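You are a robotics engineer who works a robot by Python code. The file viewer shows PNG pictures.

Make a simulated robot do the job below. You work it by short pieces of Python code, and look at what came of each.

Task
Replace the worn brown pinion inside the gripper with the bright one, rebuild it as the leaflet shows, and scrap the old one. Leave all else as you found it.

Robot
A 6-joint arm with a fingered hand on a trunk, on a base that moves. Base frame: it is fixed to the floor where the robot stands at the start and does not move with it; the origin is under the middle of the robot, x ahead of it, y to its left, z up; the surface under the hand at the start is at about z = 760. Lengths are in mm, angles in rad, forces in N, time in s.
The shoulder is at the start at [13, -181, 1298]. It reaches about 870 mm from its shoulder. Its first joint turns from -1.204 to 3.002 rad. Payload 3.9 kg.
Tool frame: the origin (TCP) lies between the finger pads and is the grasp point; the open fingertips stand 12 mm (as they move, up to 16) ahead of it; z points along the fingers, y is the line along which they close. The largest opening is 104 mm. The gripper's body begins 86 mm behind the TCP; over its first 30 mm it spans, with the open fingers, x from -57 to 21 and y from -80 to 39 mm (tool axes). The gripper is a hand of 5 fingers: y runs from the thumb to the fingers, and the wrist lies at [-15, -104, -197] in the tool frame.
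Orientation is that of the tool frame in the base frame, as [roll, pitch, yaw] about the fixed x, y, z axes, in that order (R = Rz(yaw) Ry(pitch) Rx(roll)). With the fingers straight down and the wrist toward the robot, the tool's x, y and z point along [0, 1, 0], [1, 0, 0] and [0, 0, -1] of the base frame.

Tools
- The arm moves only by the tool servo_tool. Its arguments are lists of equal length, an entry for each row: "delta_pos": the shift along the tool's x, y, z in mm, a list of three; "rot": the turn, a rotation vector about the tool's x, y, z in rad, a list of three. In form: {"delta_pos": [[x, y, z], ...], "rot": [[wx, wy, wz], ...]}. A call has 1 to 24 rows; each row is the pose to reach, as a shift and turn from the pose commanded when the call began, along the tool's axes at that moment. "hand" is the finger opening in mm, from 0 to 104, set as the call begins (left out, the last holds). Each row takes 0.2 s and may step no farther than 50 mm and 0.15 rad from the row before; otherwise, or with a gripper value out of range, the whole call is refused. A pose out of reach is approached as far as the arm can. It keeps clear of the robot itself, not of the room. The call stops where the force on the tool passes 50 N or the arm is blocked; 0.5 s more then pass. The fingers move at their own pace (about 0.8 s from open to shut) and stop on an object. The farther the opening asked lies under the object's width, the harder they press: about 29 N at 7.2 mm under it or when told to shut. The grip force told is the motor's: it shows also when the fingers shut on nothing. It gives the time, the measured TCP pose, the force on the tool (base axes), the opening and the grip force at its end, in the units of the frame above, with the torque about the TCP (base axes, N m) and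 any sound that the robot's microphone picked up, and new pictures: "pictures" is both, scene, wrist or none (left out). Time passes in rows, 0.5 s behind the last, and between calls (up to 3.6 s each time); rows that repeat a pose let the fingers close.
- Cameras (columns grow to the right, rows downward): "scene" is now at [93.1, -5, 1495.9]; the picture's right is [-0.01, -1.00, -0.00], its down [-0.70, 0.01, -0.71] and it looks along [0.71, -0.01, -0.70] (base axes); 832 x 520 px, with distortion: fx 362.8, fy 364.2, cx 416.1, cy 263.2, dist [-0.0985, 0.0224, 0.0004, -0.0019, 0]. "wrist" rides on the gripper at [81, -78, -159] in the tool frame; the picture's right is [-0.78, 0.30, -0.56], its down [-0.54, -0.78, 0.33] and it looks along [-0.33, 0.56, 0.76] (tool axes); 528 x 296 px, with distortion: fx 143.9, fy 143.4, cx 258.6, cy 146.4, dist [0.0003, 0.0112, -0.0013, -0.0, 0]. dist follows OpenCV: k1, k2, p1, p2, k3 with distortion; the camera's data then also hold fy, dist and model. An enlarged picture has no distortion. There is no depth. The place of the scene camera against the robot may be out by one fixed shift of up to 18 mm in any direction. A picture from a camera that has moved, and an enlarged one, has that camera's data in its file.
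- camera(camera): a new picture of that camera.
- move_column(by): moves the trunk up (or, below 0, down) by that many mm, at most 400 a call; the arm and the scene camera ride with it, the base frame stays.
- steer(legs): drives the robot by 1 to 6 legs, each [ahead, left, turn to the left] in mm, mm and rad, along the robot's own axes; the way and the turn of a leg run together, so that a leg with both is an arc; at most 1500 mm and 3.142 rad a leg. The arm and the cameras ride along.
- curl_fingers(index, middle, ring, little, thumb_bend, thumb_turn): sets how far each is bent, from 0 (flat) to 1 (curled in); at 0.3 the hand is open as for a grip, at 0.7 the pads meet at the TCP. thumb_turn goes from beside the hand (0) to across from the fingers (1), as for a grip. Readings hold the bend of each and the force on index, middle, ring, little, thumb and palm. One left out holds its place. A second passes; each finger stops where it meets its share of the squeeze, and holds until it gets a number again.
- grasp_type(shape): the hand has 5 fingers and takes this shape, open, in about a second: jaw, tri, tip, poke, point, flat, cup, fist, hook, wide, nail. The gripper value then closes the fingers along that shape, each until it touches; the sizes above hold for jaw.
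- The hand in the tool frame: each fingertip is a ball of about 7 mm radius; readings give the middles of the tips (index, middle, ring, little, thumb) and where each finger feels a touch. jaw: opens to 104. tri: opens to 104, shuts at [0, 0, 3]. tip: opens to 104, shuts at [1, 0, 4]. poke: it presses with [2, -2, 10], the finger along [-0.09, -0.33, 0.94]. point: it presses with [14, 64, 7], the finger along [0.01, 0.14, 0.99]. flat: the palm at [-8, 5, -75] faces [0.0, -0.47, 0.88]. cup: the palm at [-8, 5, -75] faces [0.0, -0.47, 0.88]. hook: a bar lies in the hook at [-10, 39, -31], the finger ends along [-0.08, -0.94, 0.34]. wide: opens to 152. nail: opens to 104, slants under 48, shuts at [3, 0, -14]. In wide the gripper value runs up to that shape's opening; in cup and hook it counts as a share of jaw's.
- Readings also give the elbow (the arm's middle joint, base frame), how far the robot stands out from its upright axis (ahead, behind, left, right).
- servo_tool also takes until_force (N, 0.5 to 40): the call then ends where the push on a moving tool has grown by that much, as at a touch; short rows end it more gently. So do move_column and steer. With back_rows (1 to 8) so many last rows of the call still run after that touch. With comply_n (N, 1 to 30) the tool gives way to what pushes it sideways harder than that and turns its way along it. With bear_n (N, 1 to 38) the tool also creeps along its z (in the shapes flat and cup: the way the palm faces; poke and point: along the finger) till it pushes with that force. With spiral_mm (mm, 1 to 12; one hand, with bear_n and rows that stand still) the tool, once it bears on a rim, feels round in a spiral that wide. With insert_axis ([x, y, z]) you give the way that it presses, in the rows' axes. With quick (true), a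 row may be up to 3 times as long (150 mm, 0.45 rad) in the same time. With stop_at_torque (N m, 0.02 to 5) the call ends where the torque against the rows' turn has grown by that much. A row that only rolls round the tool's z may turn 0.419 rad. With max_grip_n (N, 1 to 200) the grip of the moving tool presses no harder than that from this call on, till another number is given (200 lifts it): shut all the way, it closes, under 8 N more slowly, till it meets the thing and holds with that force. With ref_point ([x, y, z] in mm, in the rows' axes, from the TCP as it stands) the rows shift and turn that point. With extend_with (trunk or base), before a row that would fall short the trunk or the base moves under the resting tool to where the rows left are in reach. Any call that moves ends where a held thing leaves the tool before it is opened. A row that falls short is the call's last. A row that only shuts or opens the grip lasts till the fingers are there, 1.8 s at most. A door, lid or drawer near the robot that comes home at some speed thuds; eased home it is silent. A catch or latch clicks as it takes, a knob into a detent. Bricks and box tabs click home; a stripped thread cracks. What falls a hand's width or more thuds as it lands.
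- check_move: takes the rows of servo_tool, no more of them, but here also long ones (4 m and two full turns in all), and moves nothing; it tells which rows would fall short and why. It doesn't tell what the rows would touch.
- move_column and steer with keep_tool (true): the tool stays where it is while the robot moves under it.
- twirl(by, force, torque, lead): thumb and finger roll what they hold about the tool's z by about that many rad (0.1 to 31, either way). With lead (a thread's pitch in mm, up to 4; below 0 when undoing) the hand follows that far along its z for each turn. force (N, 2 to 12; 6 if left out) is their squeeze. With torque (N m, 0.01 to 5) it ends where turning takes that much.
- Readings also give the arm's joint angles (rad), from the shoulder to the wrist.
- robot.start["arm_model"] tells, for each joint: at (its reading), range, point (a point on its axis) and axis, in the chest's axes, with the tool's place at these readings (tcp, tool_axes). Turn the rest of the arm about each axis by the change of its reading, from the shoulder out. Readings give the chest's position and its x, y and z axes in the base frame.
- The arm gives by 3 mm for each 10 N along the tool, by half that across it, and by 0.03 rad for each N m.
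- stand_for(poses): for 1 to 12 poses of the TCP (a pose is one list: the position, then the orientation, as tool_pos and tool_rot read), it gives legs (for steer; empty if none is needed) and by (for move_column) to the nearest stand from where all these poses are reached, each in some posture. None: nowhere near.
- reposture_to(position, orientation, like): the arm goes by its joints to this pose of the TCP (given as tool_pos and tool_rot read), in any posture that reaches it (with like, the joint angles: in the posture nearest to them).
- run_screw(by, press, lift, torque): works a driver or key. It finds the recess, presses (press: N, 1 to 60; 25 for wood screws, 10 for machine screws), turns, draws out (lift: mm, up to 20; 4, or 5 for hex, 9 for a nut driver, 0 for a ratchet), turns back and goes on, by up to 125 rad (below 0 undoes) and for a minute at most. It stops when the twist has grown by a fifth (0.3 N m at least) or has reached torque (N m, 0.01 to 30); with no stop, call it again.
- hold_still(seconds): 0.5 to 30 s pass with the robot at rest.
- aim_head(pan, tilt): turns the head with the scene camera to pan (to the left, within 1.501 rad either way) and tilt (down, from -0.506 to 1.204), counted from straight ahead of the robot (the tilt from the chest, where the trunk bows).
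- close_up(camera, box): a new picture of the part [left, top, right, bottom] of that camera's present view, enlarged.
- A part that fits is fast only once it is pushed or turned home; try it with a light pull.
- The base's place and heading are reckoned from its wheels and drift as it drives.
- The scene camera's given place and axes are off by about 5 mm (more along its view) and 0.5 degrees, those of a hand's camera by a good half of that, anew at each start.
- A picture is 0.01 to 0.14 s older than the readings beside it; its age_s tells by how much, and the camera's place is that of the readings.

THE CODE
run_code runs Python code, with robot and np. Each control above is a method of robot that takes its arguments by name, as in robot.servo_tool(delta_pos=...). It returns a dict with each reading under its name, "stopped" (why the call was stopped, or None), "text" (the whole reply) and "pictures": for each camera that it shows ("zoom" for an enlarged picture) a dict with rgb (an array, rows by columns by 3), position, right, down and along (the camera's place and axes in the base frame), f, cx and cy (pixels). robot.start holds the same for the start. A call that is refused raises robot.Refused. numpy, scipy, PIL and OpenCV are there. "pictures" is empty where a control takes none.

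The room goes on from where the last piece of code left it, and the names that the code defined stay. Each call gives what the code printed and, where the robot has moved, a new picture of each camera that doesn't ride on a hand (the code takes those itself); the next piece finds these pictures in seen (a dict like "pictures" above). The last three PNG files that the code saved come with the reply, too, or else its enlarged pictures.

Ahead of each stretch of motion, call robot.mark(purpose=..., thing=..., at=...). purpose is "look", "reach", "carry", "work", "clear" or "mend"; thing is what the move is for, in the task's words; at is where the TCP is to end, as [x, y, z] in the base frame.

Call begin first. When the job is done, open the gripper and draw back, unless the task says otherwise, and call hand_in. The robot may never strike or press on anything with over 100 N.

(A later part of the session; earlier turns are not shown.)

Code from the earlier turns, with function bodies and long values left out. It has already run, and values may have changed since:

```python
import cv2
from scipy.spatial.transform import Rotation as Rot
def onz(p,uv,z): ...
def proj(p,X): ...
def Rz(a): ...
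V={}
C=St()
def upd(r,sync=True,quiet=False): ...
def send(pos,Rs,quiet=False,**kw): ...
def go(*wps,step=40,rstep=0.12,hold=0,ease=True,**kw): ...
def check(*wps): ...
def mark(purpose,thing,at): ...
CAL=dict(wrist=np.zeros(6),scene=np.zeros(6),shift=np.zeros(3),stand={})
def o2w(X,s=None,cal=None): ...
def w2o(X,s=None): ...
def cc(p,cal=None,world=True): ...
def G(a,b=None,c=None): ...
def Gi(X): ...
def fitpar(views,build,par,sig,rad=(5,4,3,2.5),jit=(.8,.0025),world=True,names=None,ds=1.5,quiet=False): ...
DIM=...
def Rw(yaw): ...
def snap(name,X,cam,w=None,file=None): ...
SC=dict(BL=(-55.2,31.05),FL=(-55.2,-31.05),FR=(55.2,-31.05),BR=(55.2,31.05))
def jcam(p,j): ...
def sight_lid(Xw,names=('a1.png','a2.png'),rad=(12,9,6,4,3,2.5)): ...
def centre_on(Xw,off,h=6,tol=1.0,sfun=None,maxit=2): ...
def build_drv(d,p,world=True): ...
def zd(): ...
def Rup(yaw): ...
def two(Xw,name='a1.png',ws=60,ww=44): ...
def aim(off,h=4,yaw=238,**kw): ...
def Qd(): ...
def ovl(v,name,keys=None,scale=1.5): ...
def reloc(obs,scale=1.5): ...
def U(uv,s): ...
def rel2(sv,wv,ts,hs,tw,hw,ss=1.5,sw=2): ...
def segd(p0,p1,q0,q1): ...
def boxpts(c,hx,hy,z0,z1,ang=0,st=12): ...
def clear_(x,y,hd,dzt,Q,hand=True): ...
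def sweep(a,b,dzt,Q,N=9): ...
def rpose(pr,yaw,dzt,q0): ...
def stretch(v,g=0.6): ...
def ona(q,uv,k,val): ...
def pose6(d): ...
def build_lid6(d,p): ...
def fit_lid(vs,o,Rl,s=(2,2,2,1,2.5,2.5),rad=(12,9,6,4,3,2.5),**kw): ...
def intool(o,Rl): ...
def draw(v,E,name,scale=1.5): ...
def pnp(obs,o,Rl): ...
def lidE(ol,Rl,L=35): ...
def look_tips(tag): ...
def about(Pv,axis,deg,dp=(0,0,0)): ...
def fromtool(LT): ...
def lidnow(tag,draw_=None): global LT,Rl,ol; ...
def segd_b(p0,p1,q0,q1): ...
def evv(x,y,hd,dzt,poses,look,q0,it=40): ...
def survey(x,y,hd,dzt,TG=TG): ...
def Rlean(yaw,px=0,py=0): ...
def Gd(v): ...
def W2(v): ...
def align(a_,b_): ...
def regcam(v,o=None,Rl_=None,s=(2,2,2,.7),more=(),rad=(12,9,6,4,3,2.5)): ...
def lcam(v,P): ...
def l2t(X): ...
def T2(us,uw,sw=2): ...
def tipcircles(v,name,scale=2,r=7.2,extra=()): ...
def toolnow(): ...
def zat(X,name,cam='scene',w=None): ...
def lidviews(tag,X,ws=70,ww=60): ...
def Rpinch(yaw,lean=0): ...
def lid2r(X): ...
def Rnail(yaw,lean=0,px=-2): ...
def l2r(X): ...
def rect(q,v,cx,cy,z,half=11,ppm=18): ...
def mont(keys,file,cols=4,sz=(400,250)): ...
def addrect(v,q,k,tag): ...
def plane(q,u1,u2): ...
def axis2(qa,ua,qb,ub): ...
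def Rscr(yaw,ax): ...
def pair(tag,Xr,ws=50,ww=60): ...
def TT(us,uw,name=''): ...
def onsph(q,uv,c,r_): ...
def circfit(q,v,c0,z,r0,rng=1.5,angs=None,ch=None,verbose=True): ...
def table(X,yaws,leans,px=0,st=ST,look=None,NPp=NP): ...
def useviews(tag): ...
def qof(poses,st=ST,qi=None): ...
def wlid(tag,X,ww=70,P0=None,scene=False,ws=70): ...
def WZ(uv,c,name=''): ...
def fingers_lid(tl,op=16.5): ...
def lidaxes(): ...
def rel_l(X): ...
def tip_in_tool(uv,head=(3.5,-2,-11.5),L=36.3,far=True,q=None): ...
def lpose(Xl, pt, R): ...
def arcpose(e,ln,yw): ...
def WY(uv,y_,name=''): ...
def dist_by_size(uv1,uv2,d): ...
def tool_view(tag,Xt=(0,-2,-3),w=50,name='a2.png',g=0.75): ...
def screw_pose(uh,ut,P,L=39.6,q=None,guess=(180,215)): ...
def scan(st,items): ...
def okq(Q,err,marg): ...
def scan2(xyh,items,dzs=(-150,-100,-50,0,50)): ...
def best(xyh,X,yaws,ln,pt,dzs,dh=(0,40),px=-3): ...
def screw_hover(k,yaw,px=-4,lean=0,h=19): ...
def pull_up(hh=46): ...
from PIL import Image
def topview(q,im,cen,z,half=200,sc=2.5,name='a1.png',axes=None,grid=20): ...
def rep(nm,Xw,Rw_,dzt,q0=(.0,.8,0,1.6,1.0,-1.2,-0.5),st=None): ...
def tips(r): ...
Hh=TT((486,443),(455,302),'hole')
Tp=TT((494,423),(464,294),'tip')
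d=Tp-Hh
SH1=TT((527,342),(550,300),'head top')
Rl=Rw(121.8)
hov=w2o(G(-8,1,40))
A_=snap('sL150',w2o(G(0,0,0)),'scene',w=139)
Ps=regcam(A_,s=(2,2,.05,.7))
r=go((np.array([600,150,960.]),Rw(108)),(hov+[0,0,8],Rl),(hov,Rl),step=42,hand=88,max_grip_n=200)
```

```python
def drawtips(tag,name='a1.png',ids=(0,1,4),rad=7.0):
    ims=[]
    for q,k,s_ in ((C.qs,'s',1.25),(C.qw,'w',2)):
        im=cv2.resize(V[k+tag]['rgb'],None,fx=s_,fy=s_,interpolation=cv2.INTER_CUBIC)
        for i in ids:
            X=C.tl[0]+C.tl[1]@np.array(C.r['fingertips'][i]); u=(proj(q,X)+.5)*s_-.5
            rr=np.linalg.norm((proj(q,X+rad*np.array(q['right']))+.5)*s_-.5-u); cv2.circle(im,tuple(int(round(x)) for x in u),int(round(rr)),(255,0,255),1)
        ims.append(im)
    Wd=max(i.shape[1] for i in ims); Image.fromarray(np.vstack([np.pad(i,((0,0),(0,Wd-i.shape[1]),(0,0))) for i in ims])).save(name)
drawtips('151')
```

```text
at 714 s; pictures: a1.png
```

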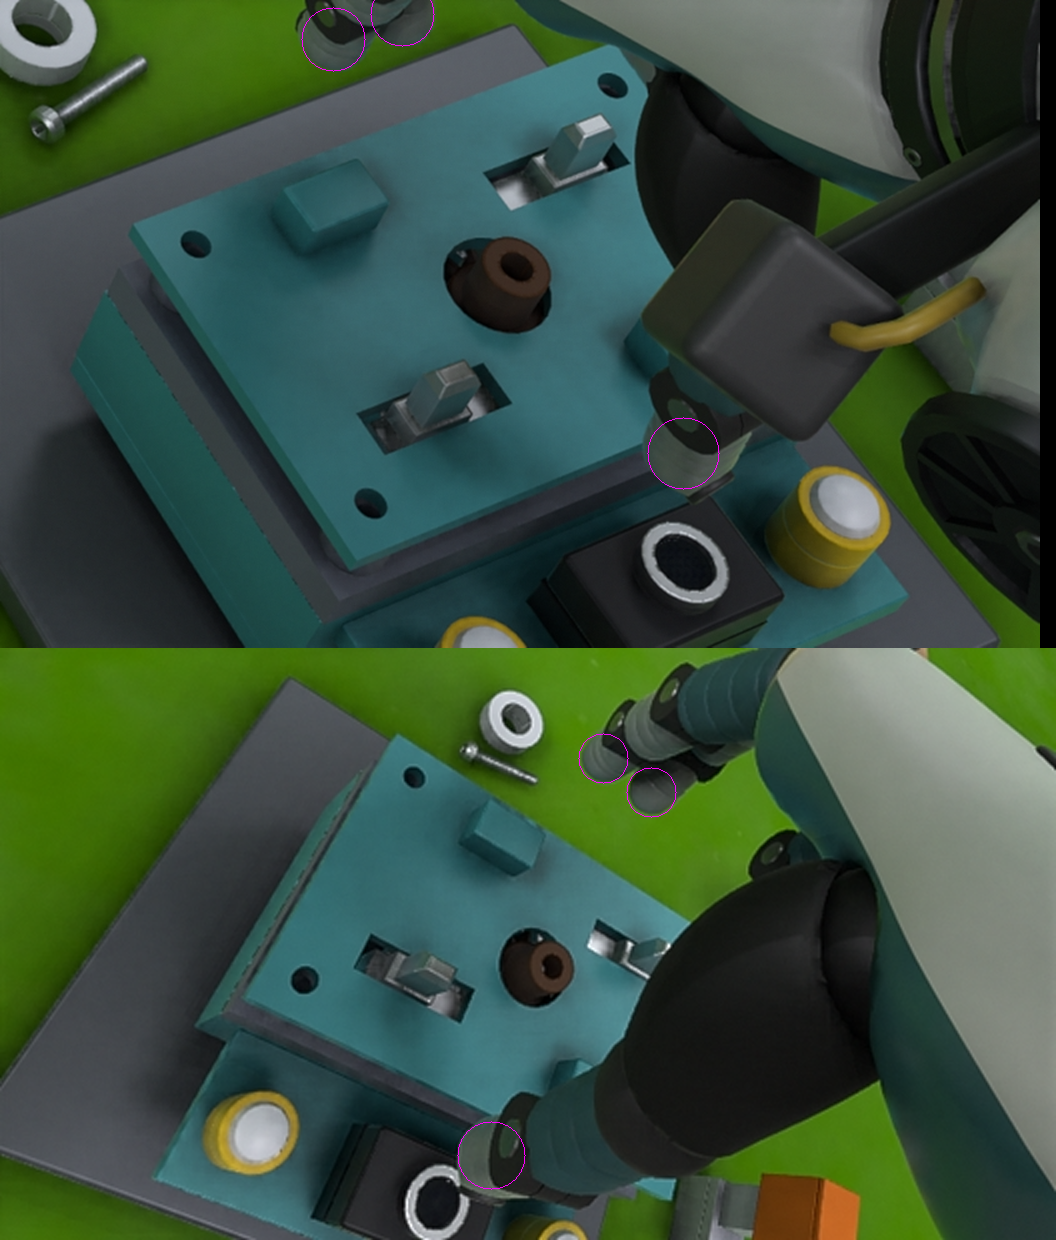

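```python
C.ref=(C.p.copy(),C.R.copy())
La=lidaxes()
cur=C.tl[0].copy(); cur[2]=39.1
tgt=np.array([-9.3,0.9,0.4])
pe=C.p+La@(tgt-cur); Rg=Rot.from_rotvec([0,0,np.radians(0.3)]).as_matrix()@C.R
mark('reach','gripper lid',pe)
r=go((pe+[0,0,14],Rg),step=20,hand=84)
r=go((pe,Rg),step=5,until_force=3,ease=False)
print(r['fingertips'],r['joint angles'])
lidviews('152',G(-8,0,0),ws=100,ww=170); print(C.tl[0],Rot.from_matrix(C.tl[1]).as_euler('xyz',degrees=True)); drawtips('152')
```

```text
t 714.9 pos [475.2 104.8 868.3] rpy [-179.68    0.    120.09] F [0.9, 0.1, 0.8] M [-0.01, -0.02, 0.0] w 82.5 gf 0.1 ff [0.0, 0.1, 0.0, 0.0, 0.0, 0.0] stop None
   > joints allow a turn about the tool's z of: [2.269, -1.745]
   > stops so far: 2
t 715.8 pos [476.2 105.7 854. ] rpy [-179.79   -0.06  120.09] F [0.1, 0.2, 0.1] M [0.01, 0.03, 0.03] w 82.3 gf 0.1 ff [0.0, 0.0, 0.0, 0.0, 0.2, 0.1] stop None
   > joints allow a turn about the tool's z of: [2.443, -1.92]
   > stops so far: 2
[[9.0, 49.1, 3.6], [-9.0, 48.7, 3.9], [-25.5, -7.6, -55.1], [-35.6, -8.6, -61.8], [-0.6, -50.3, 2.9]] [-0.386, 0.798, 0.0, 1.88, 0.674, -0.77, 0.099]
n [278] med 0.32 x=465.93(0.14) y=111.46(0.11) z=852.33(0.05) yaw=-58.32(0.19)
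n [349] med 0.25 x=465.81(0.24) y=112.32(0.12) z=853.39(0.42) yaw=-58.33(0.20)
[-9.22  2.76  0.57] [-179.76   -0.1  -179.78]
at 716 s; pictures: scene, a2.png, a1.png
```

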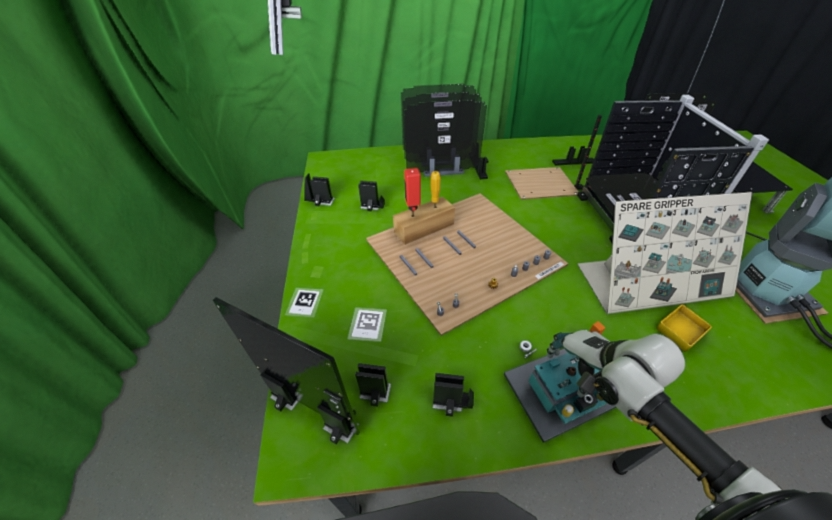

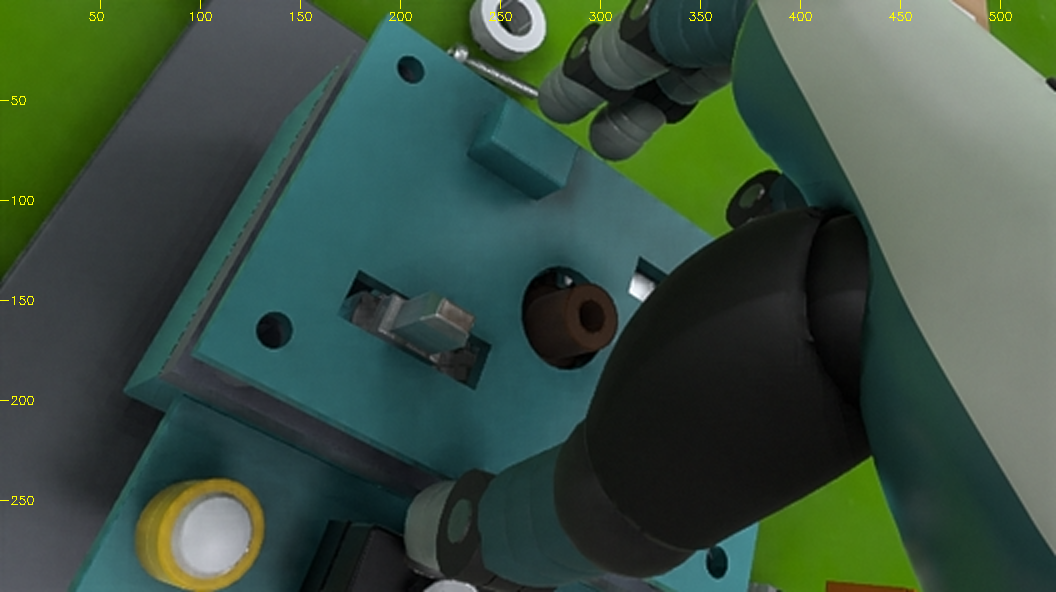

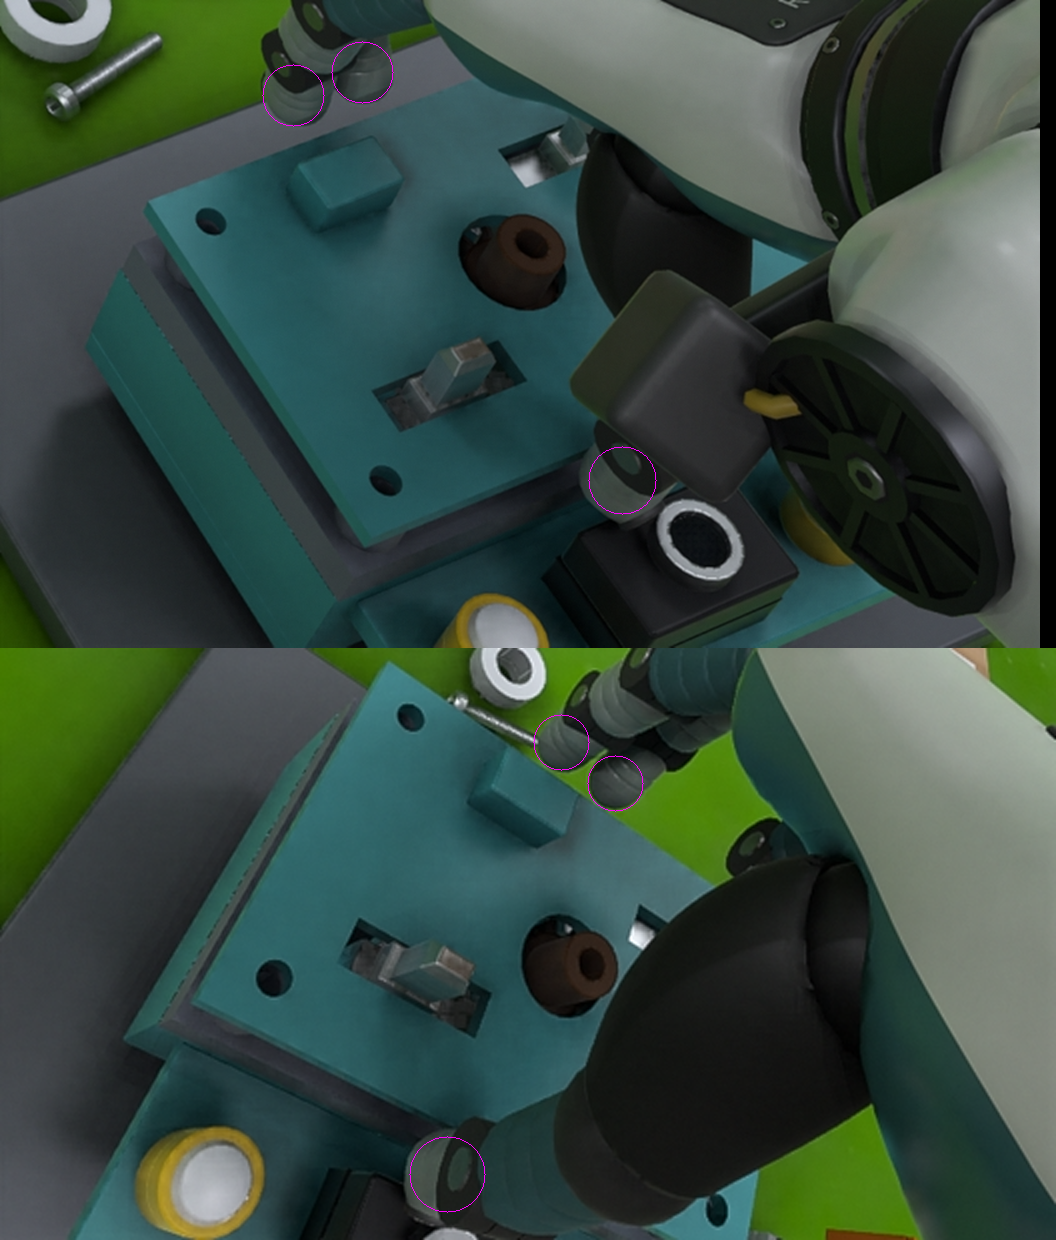

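```python
v=V['sP150']; q=cc(v)
a_=topview(q,v['rgb'],G(-140,-15,0),770,half=100,sc=4,name=None,grid=10)
Image.fromarray(a_).save('a1.png')
LID0=Ps; print(Ps[0],np.degrees(np.arctan2(Ps[1][1,0],Ps[1][0,0])))
```

```text
[466.11 111.56 852.32] -58.193069546674764
at 716 s; pictures: a1.png
```

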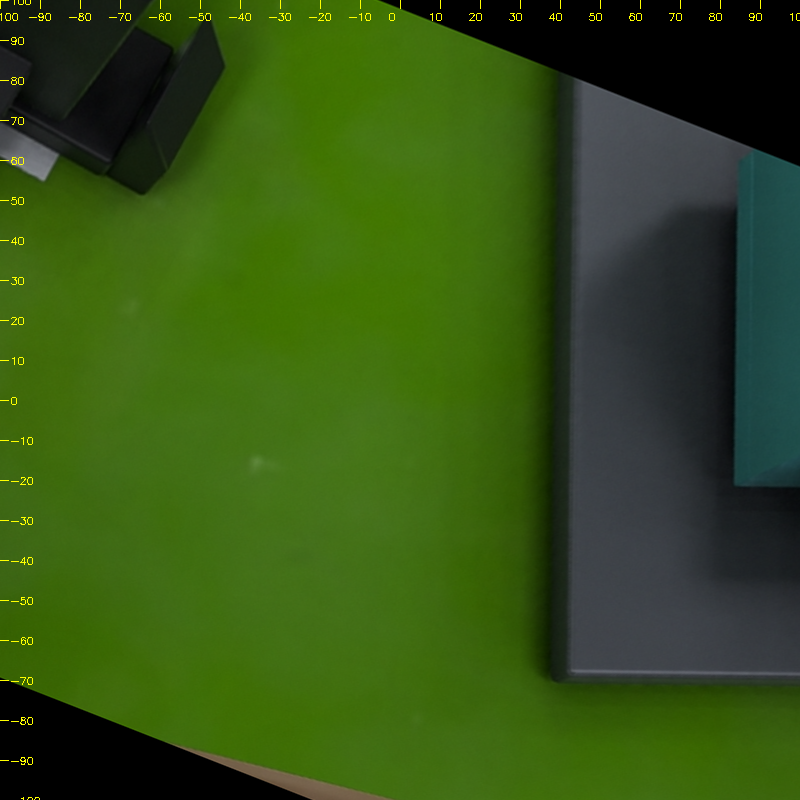

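```python
La=lidaxes()
pg=C.p+La@np.array([0,-1.6,-0.5])
mark('reach','gripper lid',pg)
r=send([pg]*4,[C.R]*4,hand=0,max_grip_n=200)
print(r['fingertips'])
ff=r['finger forces']
if 76<r['grip_width']<84 and min(ff[0],ff[1],ff[4])>4:
    wlid('153',G(-8,0,0),ww=170); print(C.tl[0],Rot.from_matrix(C.tl[1]).as_euler('xyz',degrees=True)); LT0=(C.tl[0].copy(),C.tl[1].copy()); LG0=(C.p.copy(),C.R.copy())
    mark('carry','gripper lid',w2o(G(-152,-14,-80)))
    r=send([pg+[0,0,z] for z in (2,6,12,20,28,33)],[C.R]*6)
    print(r['fingertips'])
    a=snap('s154',w2o(G(0,0,15)),'scene',w=120); ovl(a,'a1.png',keys=['x']); c=snap('w154',w2o(G(0,0,32)),'wrist',w=200); ovl(c,'a2.png',keys=['x'],scale=2)
```

```text
t 717.1 pos [474.1 103.9 854.5] rpy [-179.68    0.    120.21] F [-0.8, -0.4, -0.4] M [-0.02, 0.06, 0.02] w 71.5 gf 29.1 ff [15.8, 13.5, 0.0, 0.0, 29.6, 0.1] stop None
   > mean force: [-0.22, 0.24, -0.21]
   > touch: [[8.7, 40.4, 3.1], [-9.1, 39.4, 4.0], -, -, [-0.3, -40.1, 2.8]]
   > joints allow a turn about the tool's z of: [2.443, -1.92]
   > stops so far: 2
[[8.1, 43.5, 4.6], [-8.8, 44.1, 3.7], [-24.8, -7.2, -60.9], [-36.4, -7.5, -66.7], [0.0, -45.1, 2.1]]
at 717 s; pictures: scene
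```

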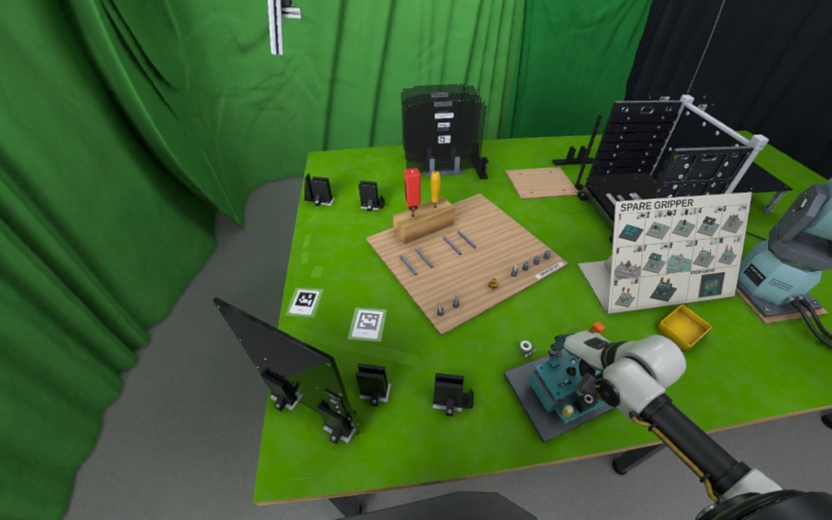

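```python
wlid('153',G(-8,0,0),ww=170); print(C.tl[0],Rot.from_matrix(C.tl[1]).as_euler('xyz',degrees=True)); LT0=(C.tl[0].copy(),C.tl[1].copy()); LG0=(C.p.copy(),C.R.copy())
mark('carry','gripper lid',w2o(G(-152,-14,-80)))
r=send([pg+[0,0,z] for z in (2,6,12,20,28,33)],[C.R]*6)
print(r['fingertips'])
a=snap('s154',w2o(G(0,0,15)),'scene',w=120); ovl(a,'a1.png',keys=['x']); c=snap('w154',w2o(G(0,0,32)),'wrist',w=200); ovl(c,'a2.png',keys=['x'],scale=2)
```

```text
n [335] med 0.24 x=464.16(0.25) y=111.12(0.13) z=852.67(0.43) yaw=-58.14(0.20)
[-8.95  0.51  0.37] [-179.64   -0.14 -179.94]
t 718.8 pos [473.6 105.2 889.4] rpy [-179.79    0.    120.21] F [1.0, -0.7, -1.8] M [0.01, -0.02, -0.03] w 71.4 gf 28.6 ff [15.9, 13.3, 0.0, 0.0, 29.2, 0.0] stop None
   > touch: [[7.8, 40.3, 4.0], [-9.3, 40.4, 3.8], -, -, [0.4, -39.4, 2.9]]
   > joints allow a turn about the tool's z of: [2.094, -1.745]
   > stops so far: 2
[[8.1, 43.5, 4.6], [-8.8, 44.1, 3.7], [-24.4, -4.2, -66.2], [-37.1, -5.7, -71.1], [-0.3, -42.8, 3.1]]
at 719 s; pictures: scene, a1.png, a2.png
```

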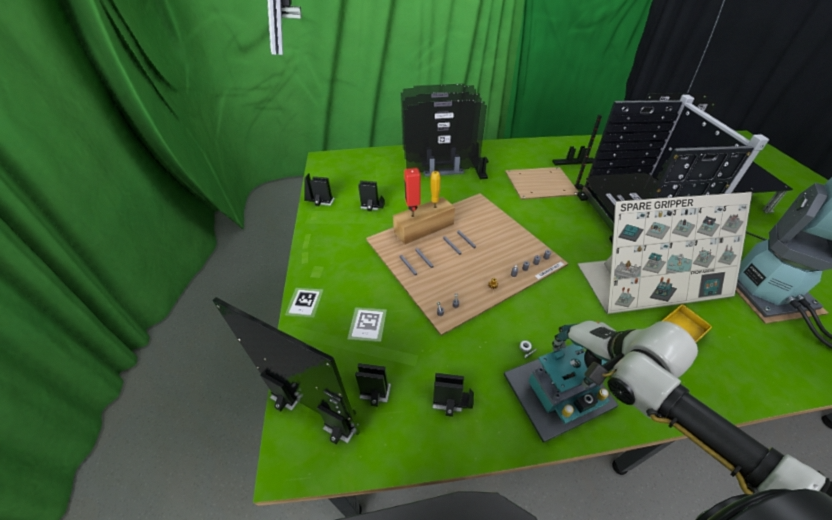

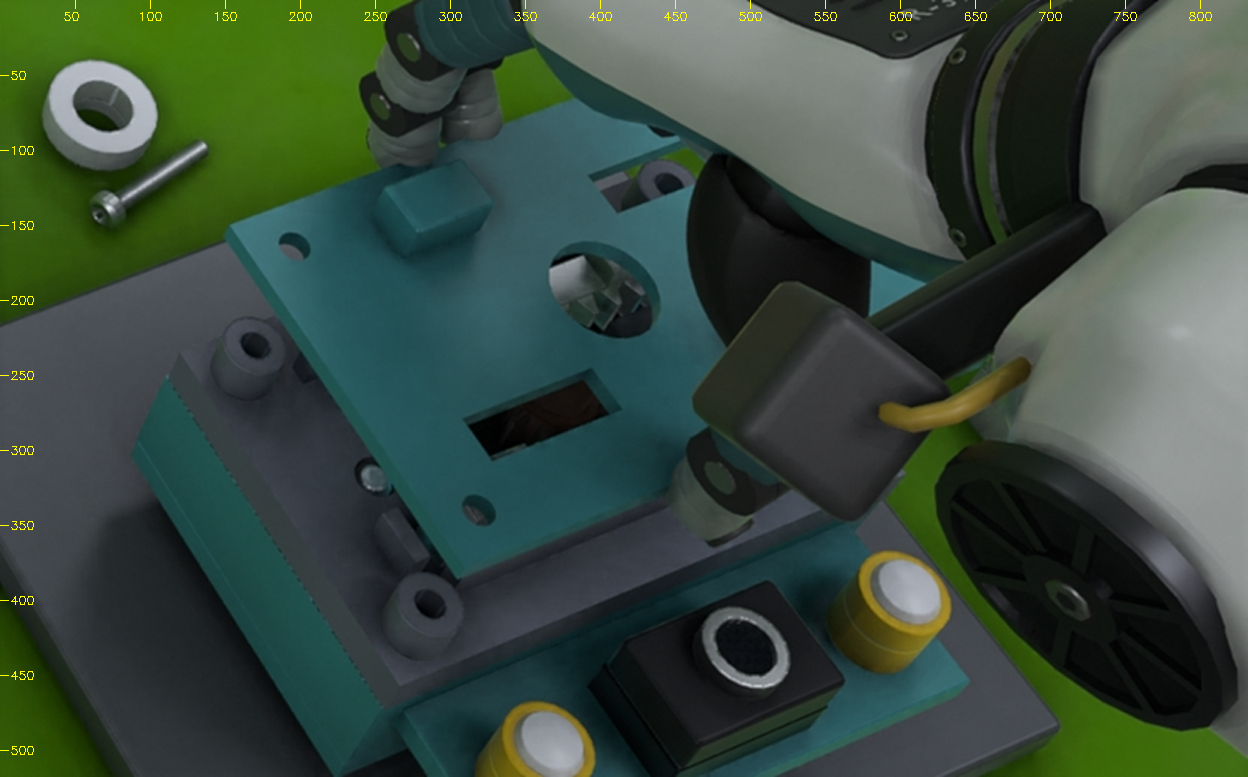

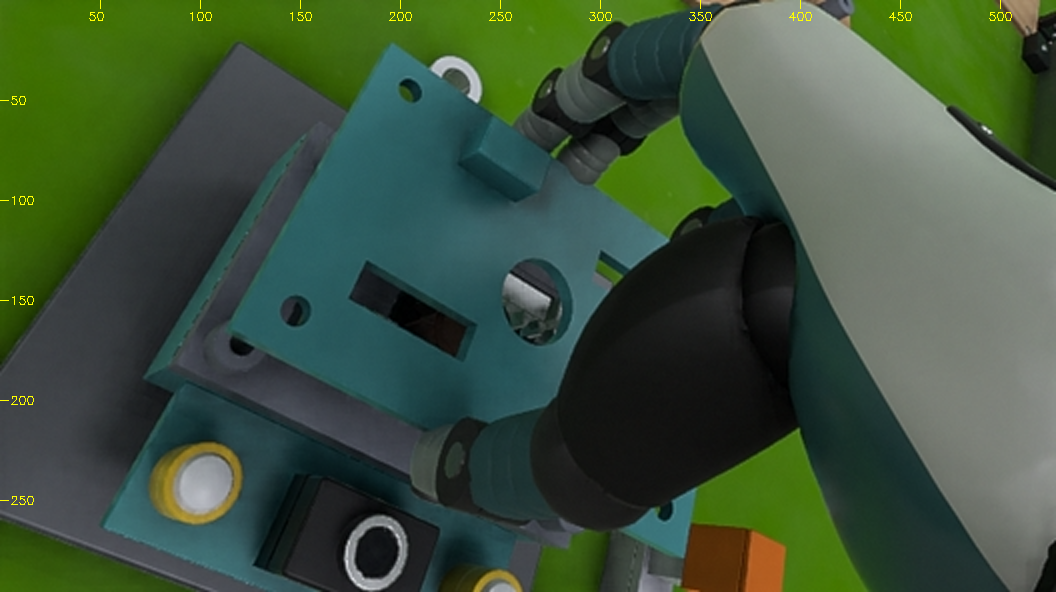

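```python
def lid_in_hand(tag,o,Rl_,ww=200,scene=True):
    c=snap('w'+tag,w2o(o),'wrist',w=ww)
    e=Rot.from_matrix(Rl_).as_euler('xyz',degrees=True)
    d=dict(DIM,x=o[0],y=o[1],z=o[2],yaw=e[2],rx=e[0],ry=e[1])
    d=fitpar([c],build_lid6,d,dict(x=3,y=3,z=3,yaw=1.5,rx=2,ry=2),jit=None,rad=(12,9,6,4,3,2.5)); P=pose6(d)
    p,R=toolnow(); pw=o2w(p); Rw_=Rz(CAL['stand'][C.stand][2])@R
    tl=((pw-P[0])@P[1],P[1].T@Rw_); print('tool in lid',tl[0].round(2),Rot.from_matrix(tl[1]).as_euler('xyz',degrees=True).round(2)); return P,tl
P_,tl_=lid_in_hand('155',G(0,0,35),LID0[1])
```

```text
n [333] med 0.27 x=465.06(0.37) y=111.79(0.15) z=887.76(0.74) yaw=-58.39(0.27) rx=0.35(0.63) ry=0.03(0.59)
tool in lid [-8.87  0.68  0.21] [-179.66    0.29 -179.74]
at 719 s; pictures: 1959_zoom.png
```

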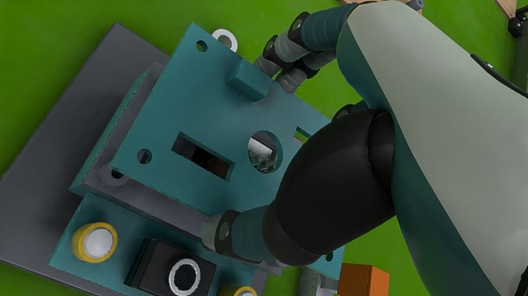

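```python
def lidpose(Xg,tilt=0,yaw=-57.3,tl=None):
    tl=tl_ if tl is None else tl
    R=Rz(np.radians(yaw))@Rot.from_rotvec([0,np.radians(tilt),0]).as_matrix(); o=G(*Xg)
    return (w2o(o+R@tl[0]),W2(R@tl[1]))
wps=[lidpose((-60,-6,35),0,-58),lidpose((-122,-12,32),0),lidpose((-143,-15,10),-1.5),lidpose((-143,-15,-70),-5.2)]
t=check(*wps,lidpose((-143,-15,-83),-5.2))
if 'every row' in t:
    r=go(*wps,step=32)
    print(r['joint angles'])
    P_,tl2=lid_in_hand('156',G(-143,-15,-70),Rz(np.radians(-57.3))@Rot.from_rotvec([0,np.radians(-5.2),0]).as_matrix()); print(Gi(P_[0]))
    ovl(V['w156'],'a2.png',keys=['x'],scale=2); a=snap('s156',w2o(G(-135,-15,-75)),'scene',w=120); ovl(a,'a1.png',keys=['x'])
```

```text
every row is in reach
t 721.0 pos [383.7 218.4 781.9] rpy [-179.11    5.44  121.01] F [-0.1, -0.1, -1.1] M [-0.01, 0.02, -0.01] w 71.3 gf 29.1 ff [15.8, 13.3, 0.0, 0.0, 29.2, 0.1] stop None
   > touch: [[8.1, 39.7, 4.0], [-8.1, 40.4, 4.2], -, -, [-0.3, -40.7, 1.4]]
   > joints allow a turn about the tool's z of: [0.175, -2.094]
   > stops so far: 2
[-0.396, 0.134, 0.0, 1.899, 0.122, -0.864, -0.155]
n [332] med 0.16 x=375.20(0.37) y=224.10(0.14) z=779.99(0.69) yaw=-57.00(0.24) rx=-2.91(0.59) ry=-2.31(0.59)
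tool in lid [-9.43  0.21  1.43] [-178.79    1.69  179.88]
[-142.29  -15.87  -72.34]
at 721 s; pictures: scene, a2.png, a1.png
```

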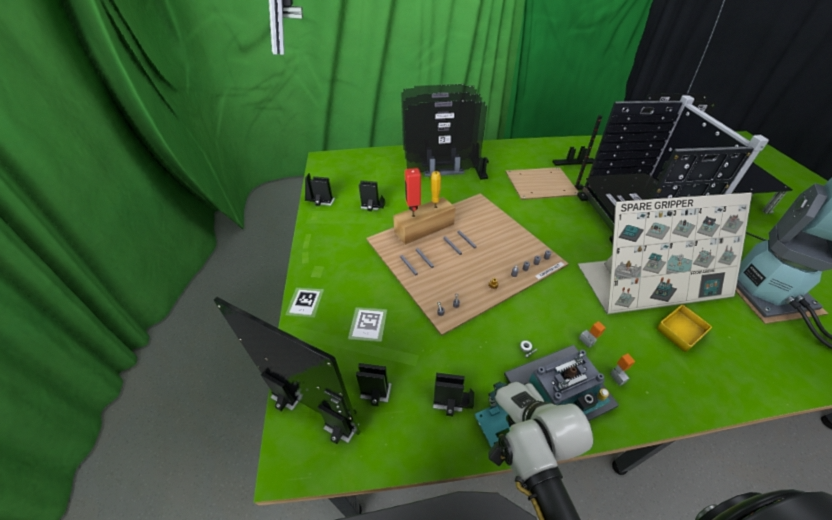

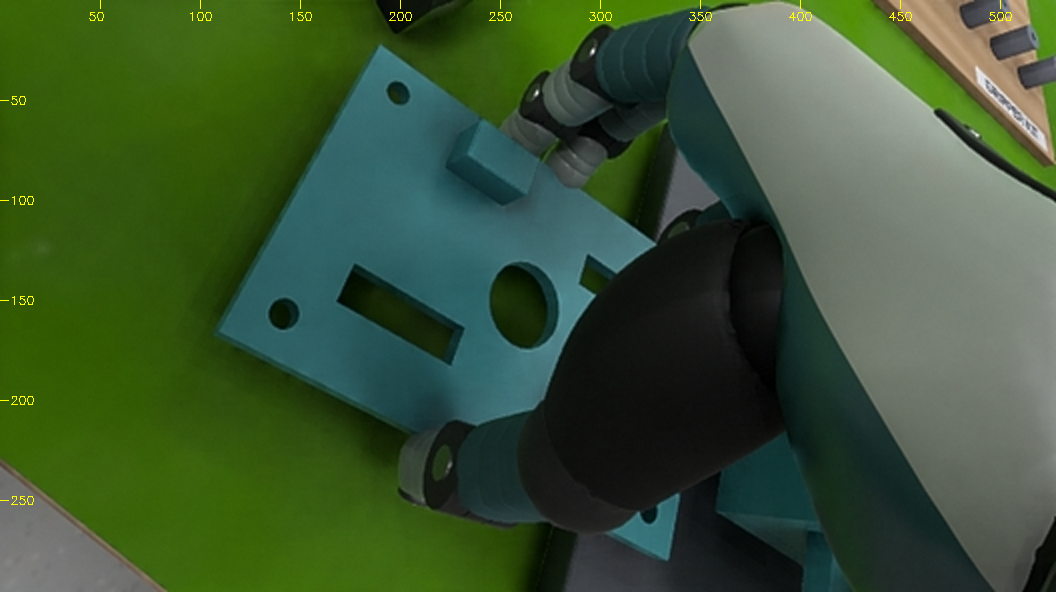

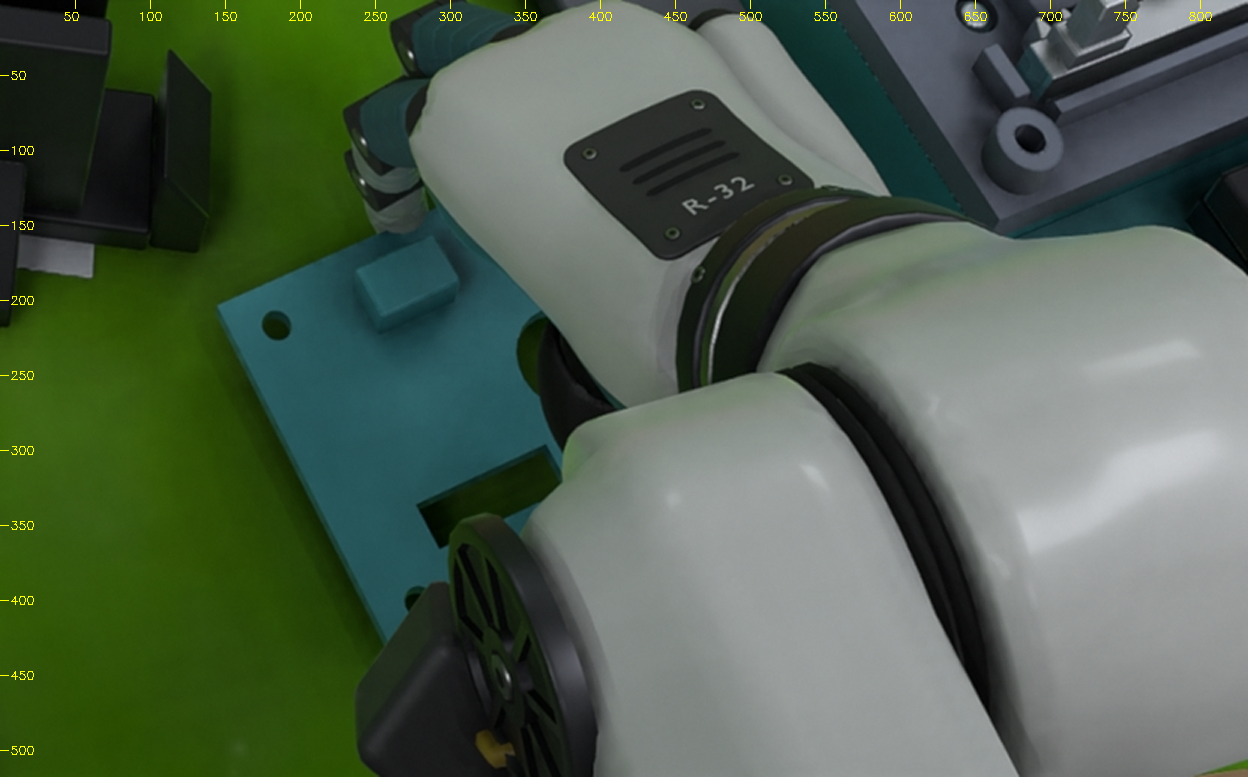

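```python
pe=C.p+[0,0,-13]
mark('carry','gripper lid',pe)
r=send([C.p+[0,0,-z] for z in (4,7,9,10.5,12,13.5)],[C.R]*6,until_force=3)
print(r['fingertips'])
if r['stopped'] or r['force'][2]>-0.5:
    mark('clear','gripper lid',C.p+[0,0,20])
    r=send([C.p+[0,0,0.3]]*2+[C.p+[0,0,2]],[C.R]*3,hand=96)
    o0,R0=P_[0]+[0,0,-9.5],Rz(np.radians(-57.3))@Rot.from_rotvec([0,np.radians(-5.2),0]).as_matrix()
    c=snap('w157',w2o(o0),'wrist',w=200); LPK=fit_lid([c],o0,R0,s=(3,3,2,1.5,1,1)); print(Gi(LPK[0])); ovl(c,'a2.png',keys=['x'],scale=2)
    a=snap('s157',w2o(G(0,0,-10)),'scene',w=100); ovl(a,'a1.png',keys=['x'])
```

```text
t 722.8 pos [385.2 218.7 773.4] rpy [-179.11    5.44  121.01] F [0.0, -0.5, -0.3] M [0.03, -0.06, 0.0] w 71.2 gf 28.4 ff [16.0, 13.2, 0.0, 0.1, 29.0, 0.1] stop stopped in row 6: the force on the tool changed by as much as was asked; the commanded pose now lies on the row's line, as far along as the tool got
   > touch: [[8.2, 39.6, 3.8], [-9.3, 40.2, 3.8], -, -, [0.2, -39.9, 3.4]]
   > joints allow a turn about the tool's z of: [0.175, -2.094]
   > stops so far: 2
   > stopped in row 6: the force on the tool changed by as much as was asked; the commanded pose now lies on the row's line, as far along as the tool got
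[[8.1, 43.5, 4.6], [-8.8, 44.1, 3.7], [-24.4, -4.2, -66.2], [-37.1, -5.7, -71.1], [-0.3, -42.8, 3.1]]
t 724.7 pos [384.9 219.4 774.8] rpy [-179.11    5.44  121.01] F [0.0, 0.4, -0.5] M [0.02, 0.0, 0.02] w 94.9 gf 0.0 ff [0.1, 0.1, 0.0, 0.1, 0.0, 0.0] stop None
   > joints allow a turn about the tool's z of: [0.175, -2.094]
   > stops so far: 2
n [372] med 0.31 x=375.03(0.36) y=222.77(0.13) z=770.90(0.66) yaw=-56.62(0.25) rx=-5.63(0.55) ry=-3.93(0.54)
[-141.26  -16.73  -81.43]
at 725 s; pictures: scene, a2.png, a1.png
```

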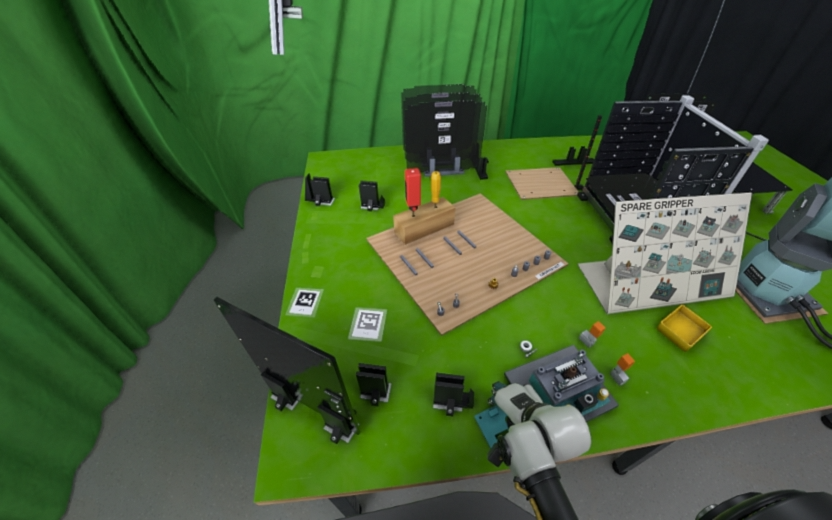

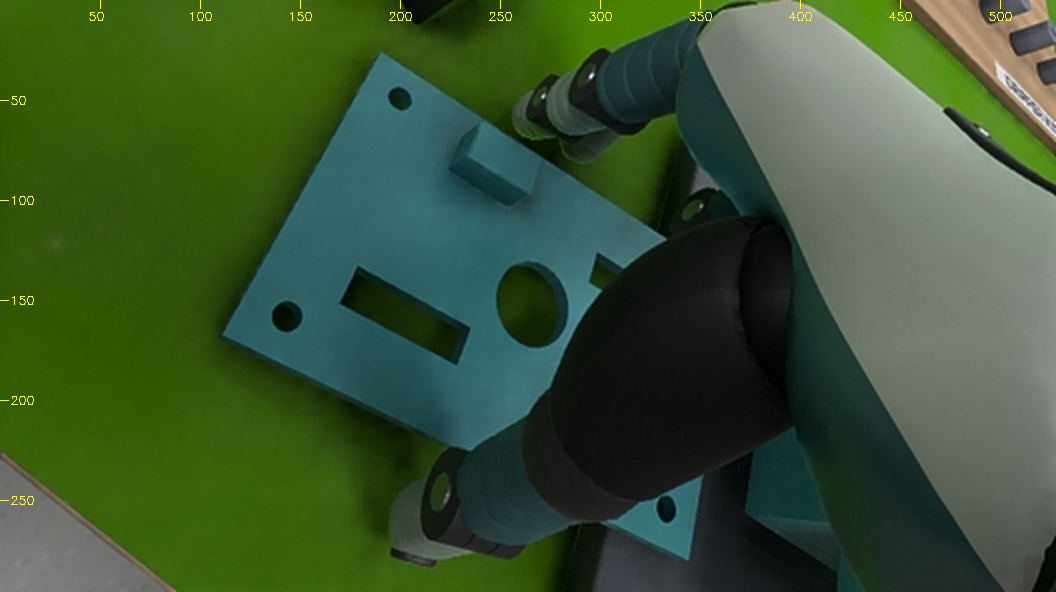

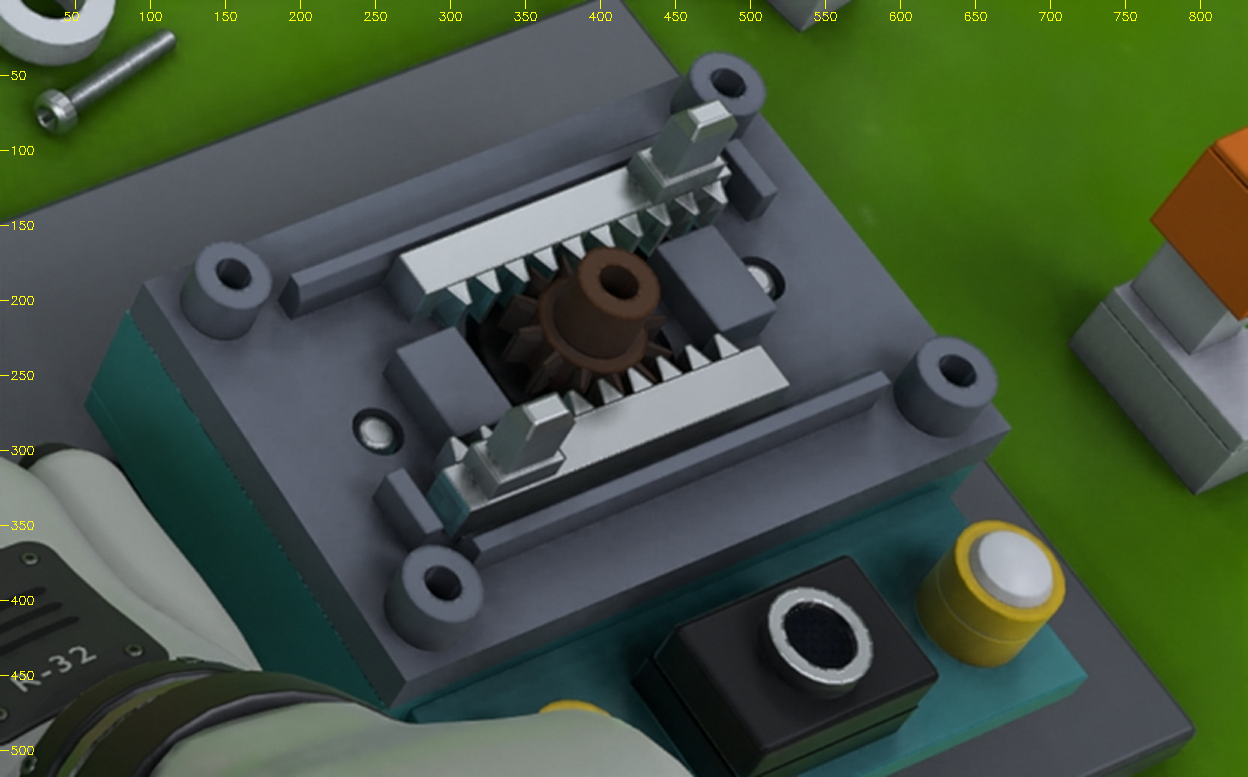

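```python
a=snap('s158',w2o(G(0,0,-5)),'scene',w=50); a2=dict(a); a2['rgb']=stretch(a,0.6); ovl(a2,'a1.png',keys=['x'])
z=robot.close_up(camera='scene',box=[608,235,748,315])['pictures']['zoom']; Image.fromarray(z['rgb']).resize((1248,int(1248*z['rgb'].shape[0]/z['rgb'].shape[1])),Image.LANCZOS).save('a2.png')
print([k for k in V if 'leaf' in k.lower() or k.startswith('L')][:20])
```

```text
[]
at 725 s; pictures: a1.png, a2.png
```

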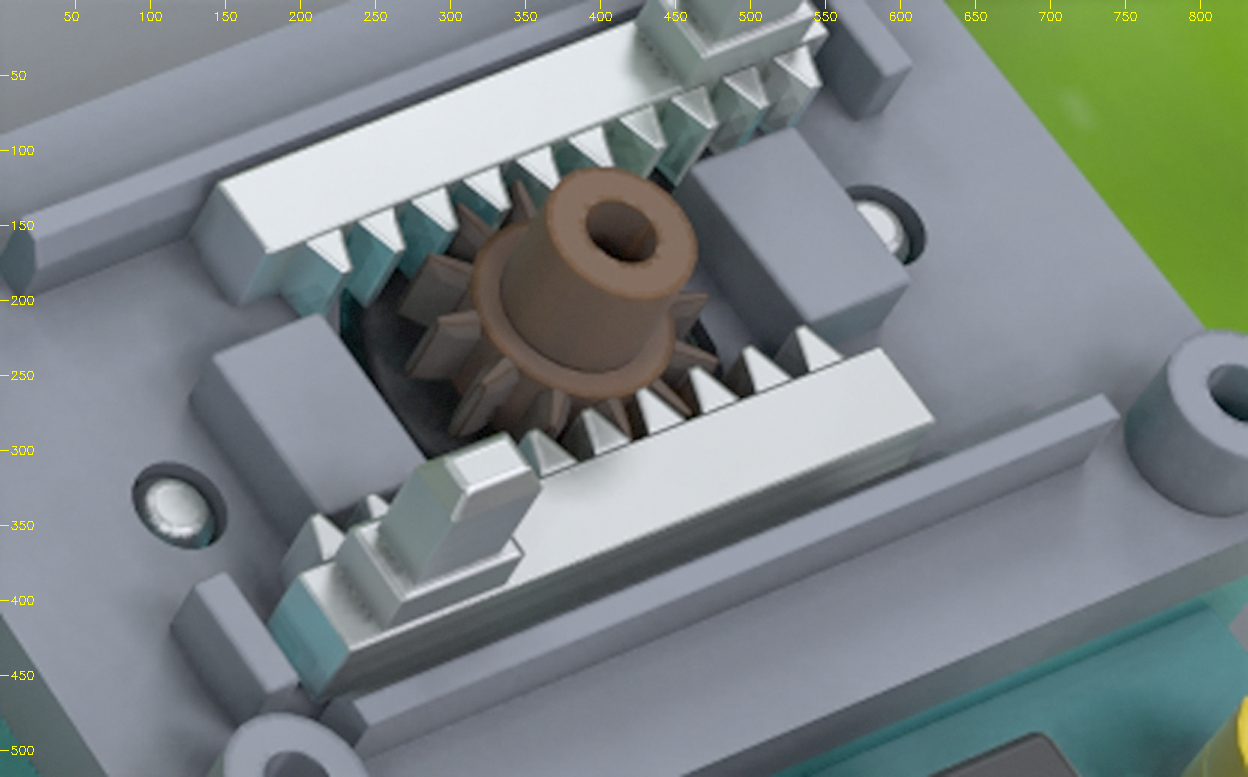

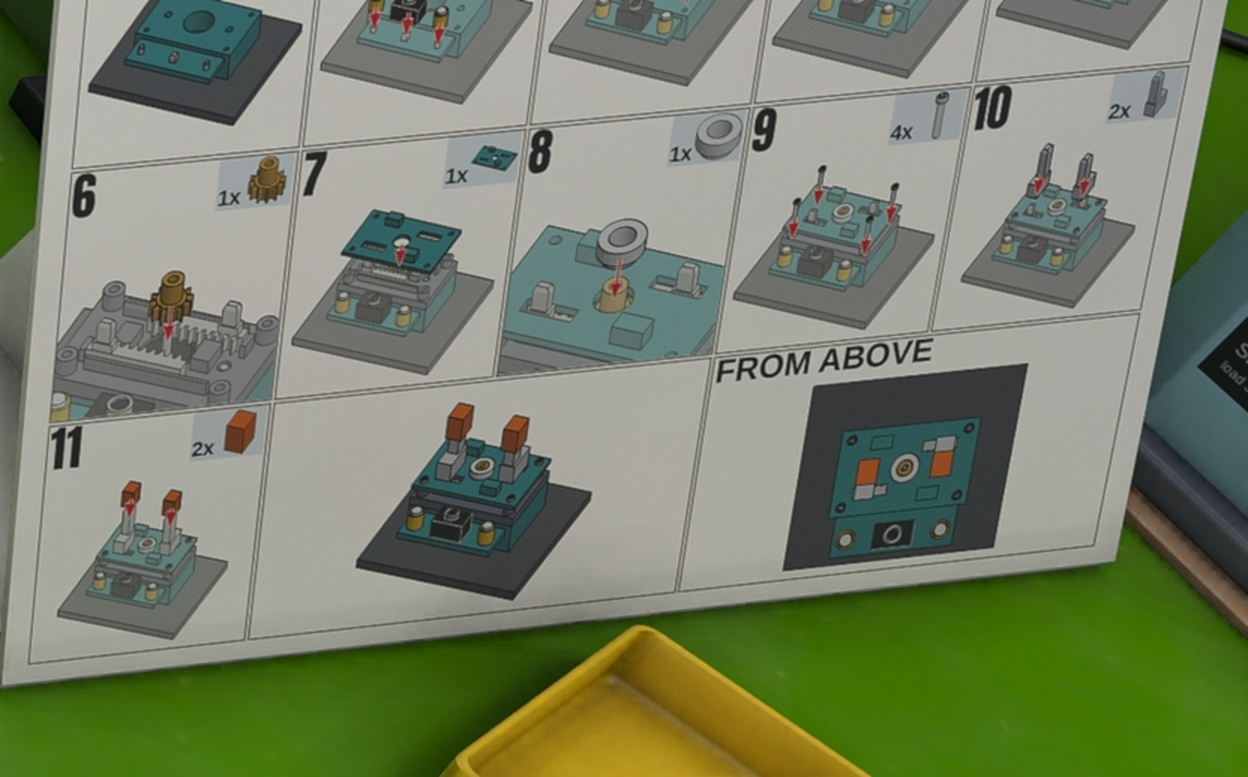

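```python
v=V['s157']; q=cc(v)
bp={'BL':(233,272),'BR':(728,82),'FR':(958,369),'FL':(443,583)}
B={}
for k,uv in bp.items():
    X=onz(q,U(uv,1.5),847.7); c_,r_=circfit(q,v,X,847.7,3.1,rng=0.7,verbose=False); B[k]=c_; print(k,Gi(c_).round(2),round(r_,2))
def fitframe(B):
    P=np.array([B[k][:2] for k in B]); M=np.array([SC[k] for k in B],float); pc=P.mean(0); mc=M.mean(0)
    A_=P-pc; M_=M-mc; th=np.arctan2((M_[:,0]*A_[:,1]-M_[:,1]*A_[:,0]).sum(),(M_*A_).sum()); R=Rz(th)
    o=np.r_[pc-R[:2,:2]@mc,852.3]; print('frame',o.round(2),'yaw %.2f'%np.degrees(th),'scale %.4f'%(np.linalg.norm(A_)/np.linalg.norm(M_)),'res',np.abs(A_-M_@R[:2,:2].T).max().round(2)); return o,R
HF=fitframe(B)
v=V['s158']; ql=lcam(v,HF); im=stretch(v,0.6); ax_=np.array([[1.,0,0],[0,1,0]])
X,_=circfit(ql,v,onz(ql,U((622,232),1.5),9),9,7,rng=1); 
for z in (7,8,9,10): print(z,onz(ql,U((622,231),1.5),z))
Image.fromarray(np.hstack([topview(ql,im,(0,0),z,half=42,sc=9,name=None,axes=ax_,grid=5) for z in (-5.3,)])).resize((1134,1134),Image.LANCZOS).save('a1.png')
```

```text
BL [-53.22  30.11  -4.63] 3.12
BR [56.55 28.79 -4.63] 3.12
FR [ 55.79 -33.16  -4.63] 3.12
FL [-54.   -31.85  -4.63] 3.13
frame [464.87 111.07 852.3 ] yaw -57.97 scale 0.9952 res 0.31
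centre [1.11 0.18] r 6.948 med 0.022
7 [2.46 0.82 7.  ]
8 [1.83 0.5  8.  ]
9 [1.21 0.17 9.  ]
10 [ 0.58 -0.15 10.  ]
at 725 s; pictures: a1.png
```

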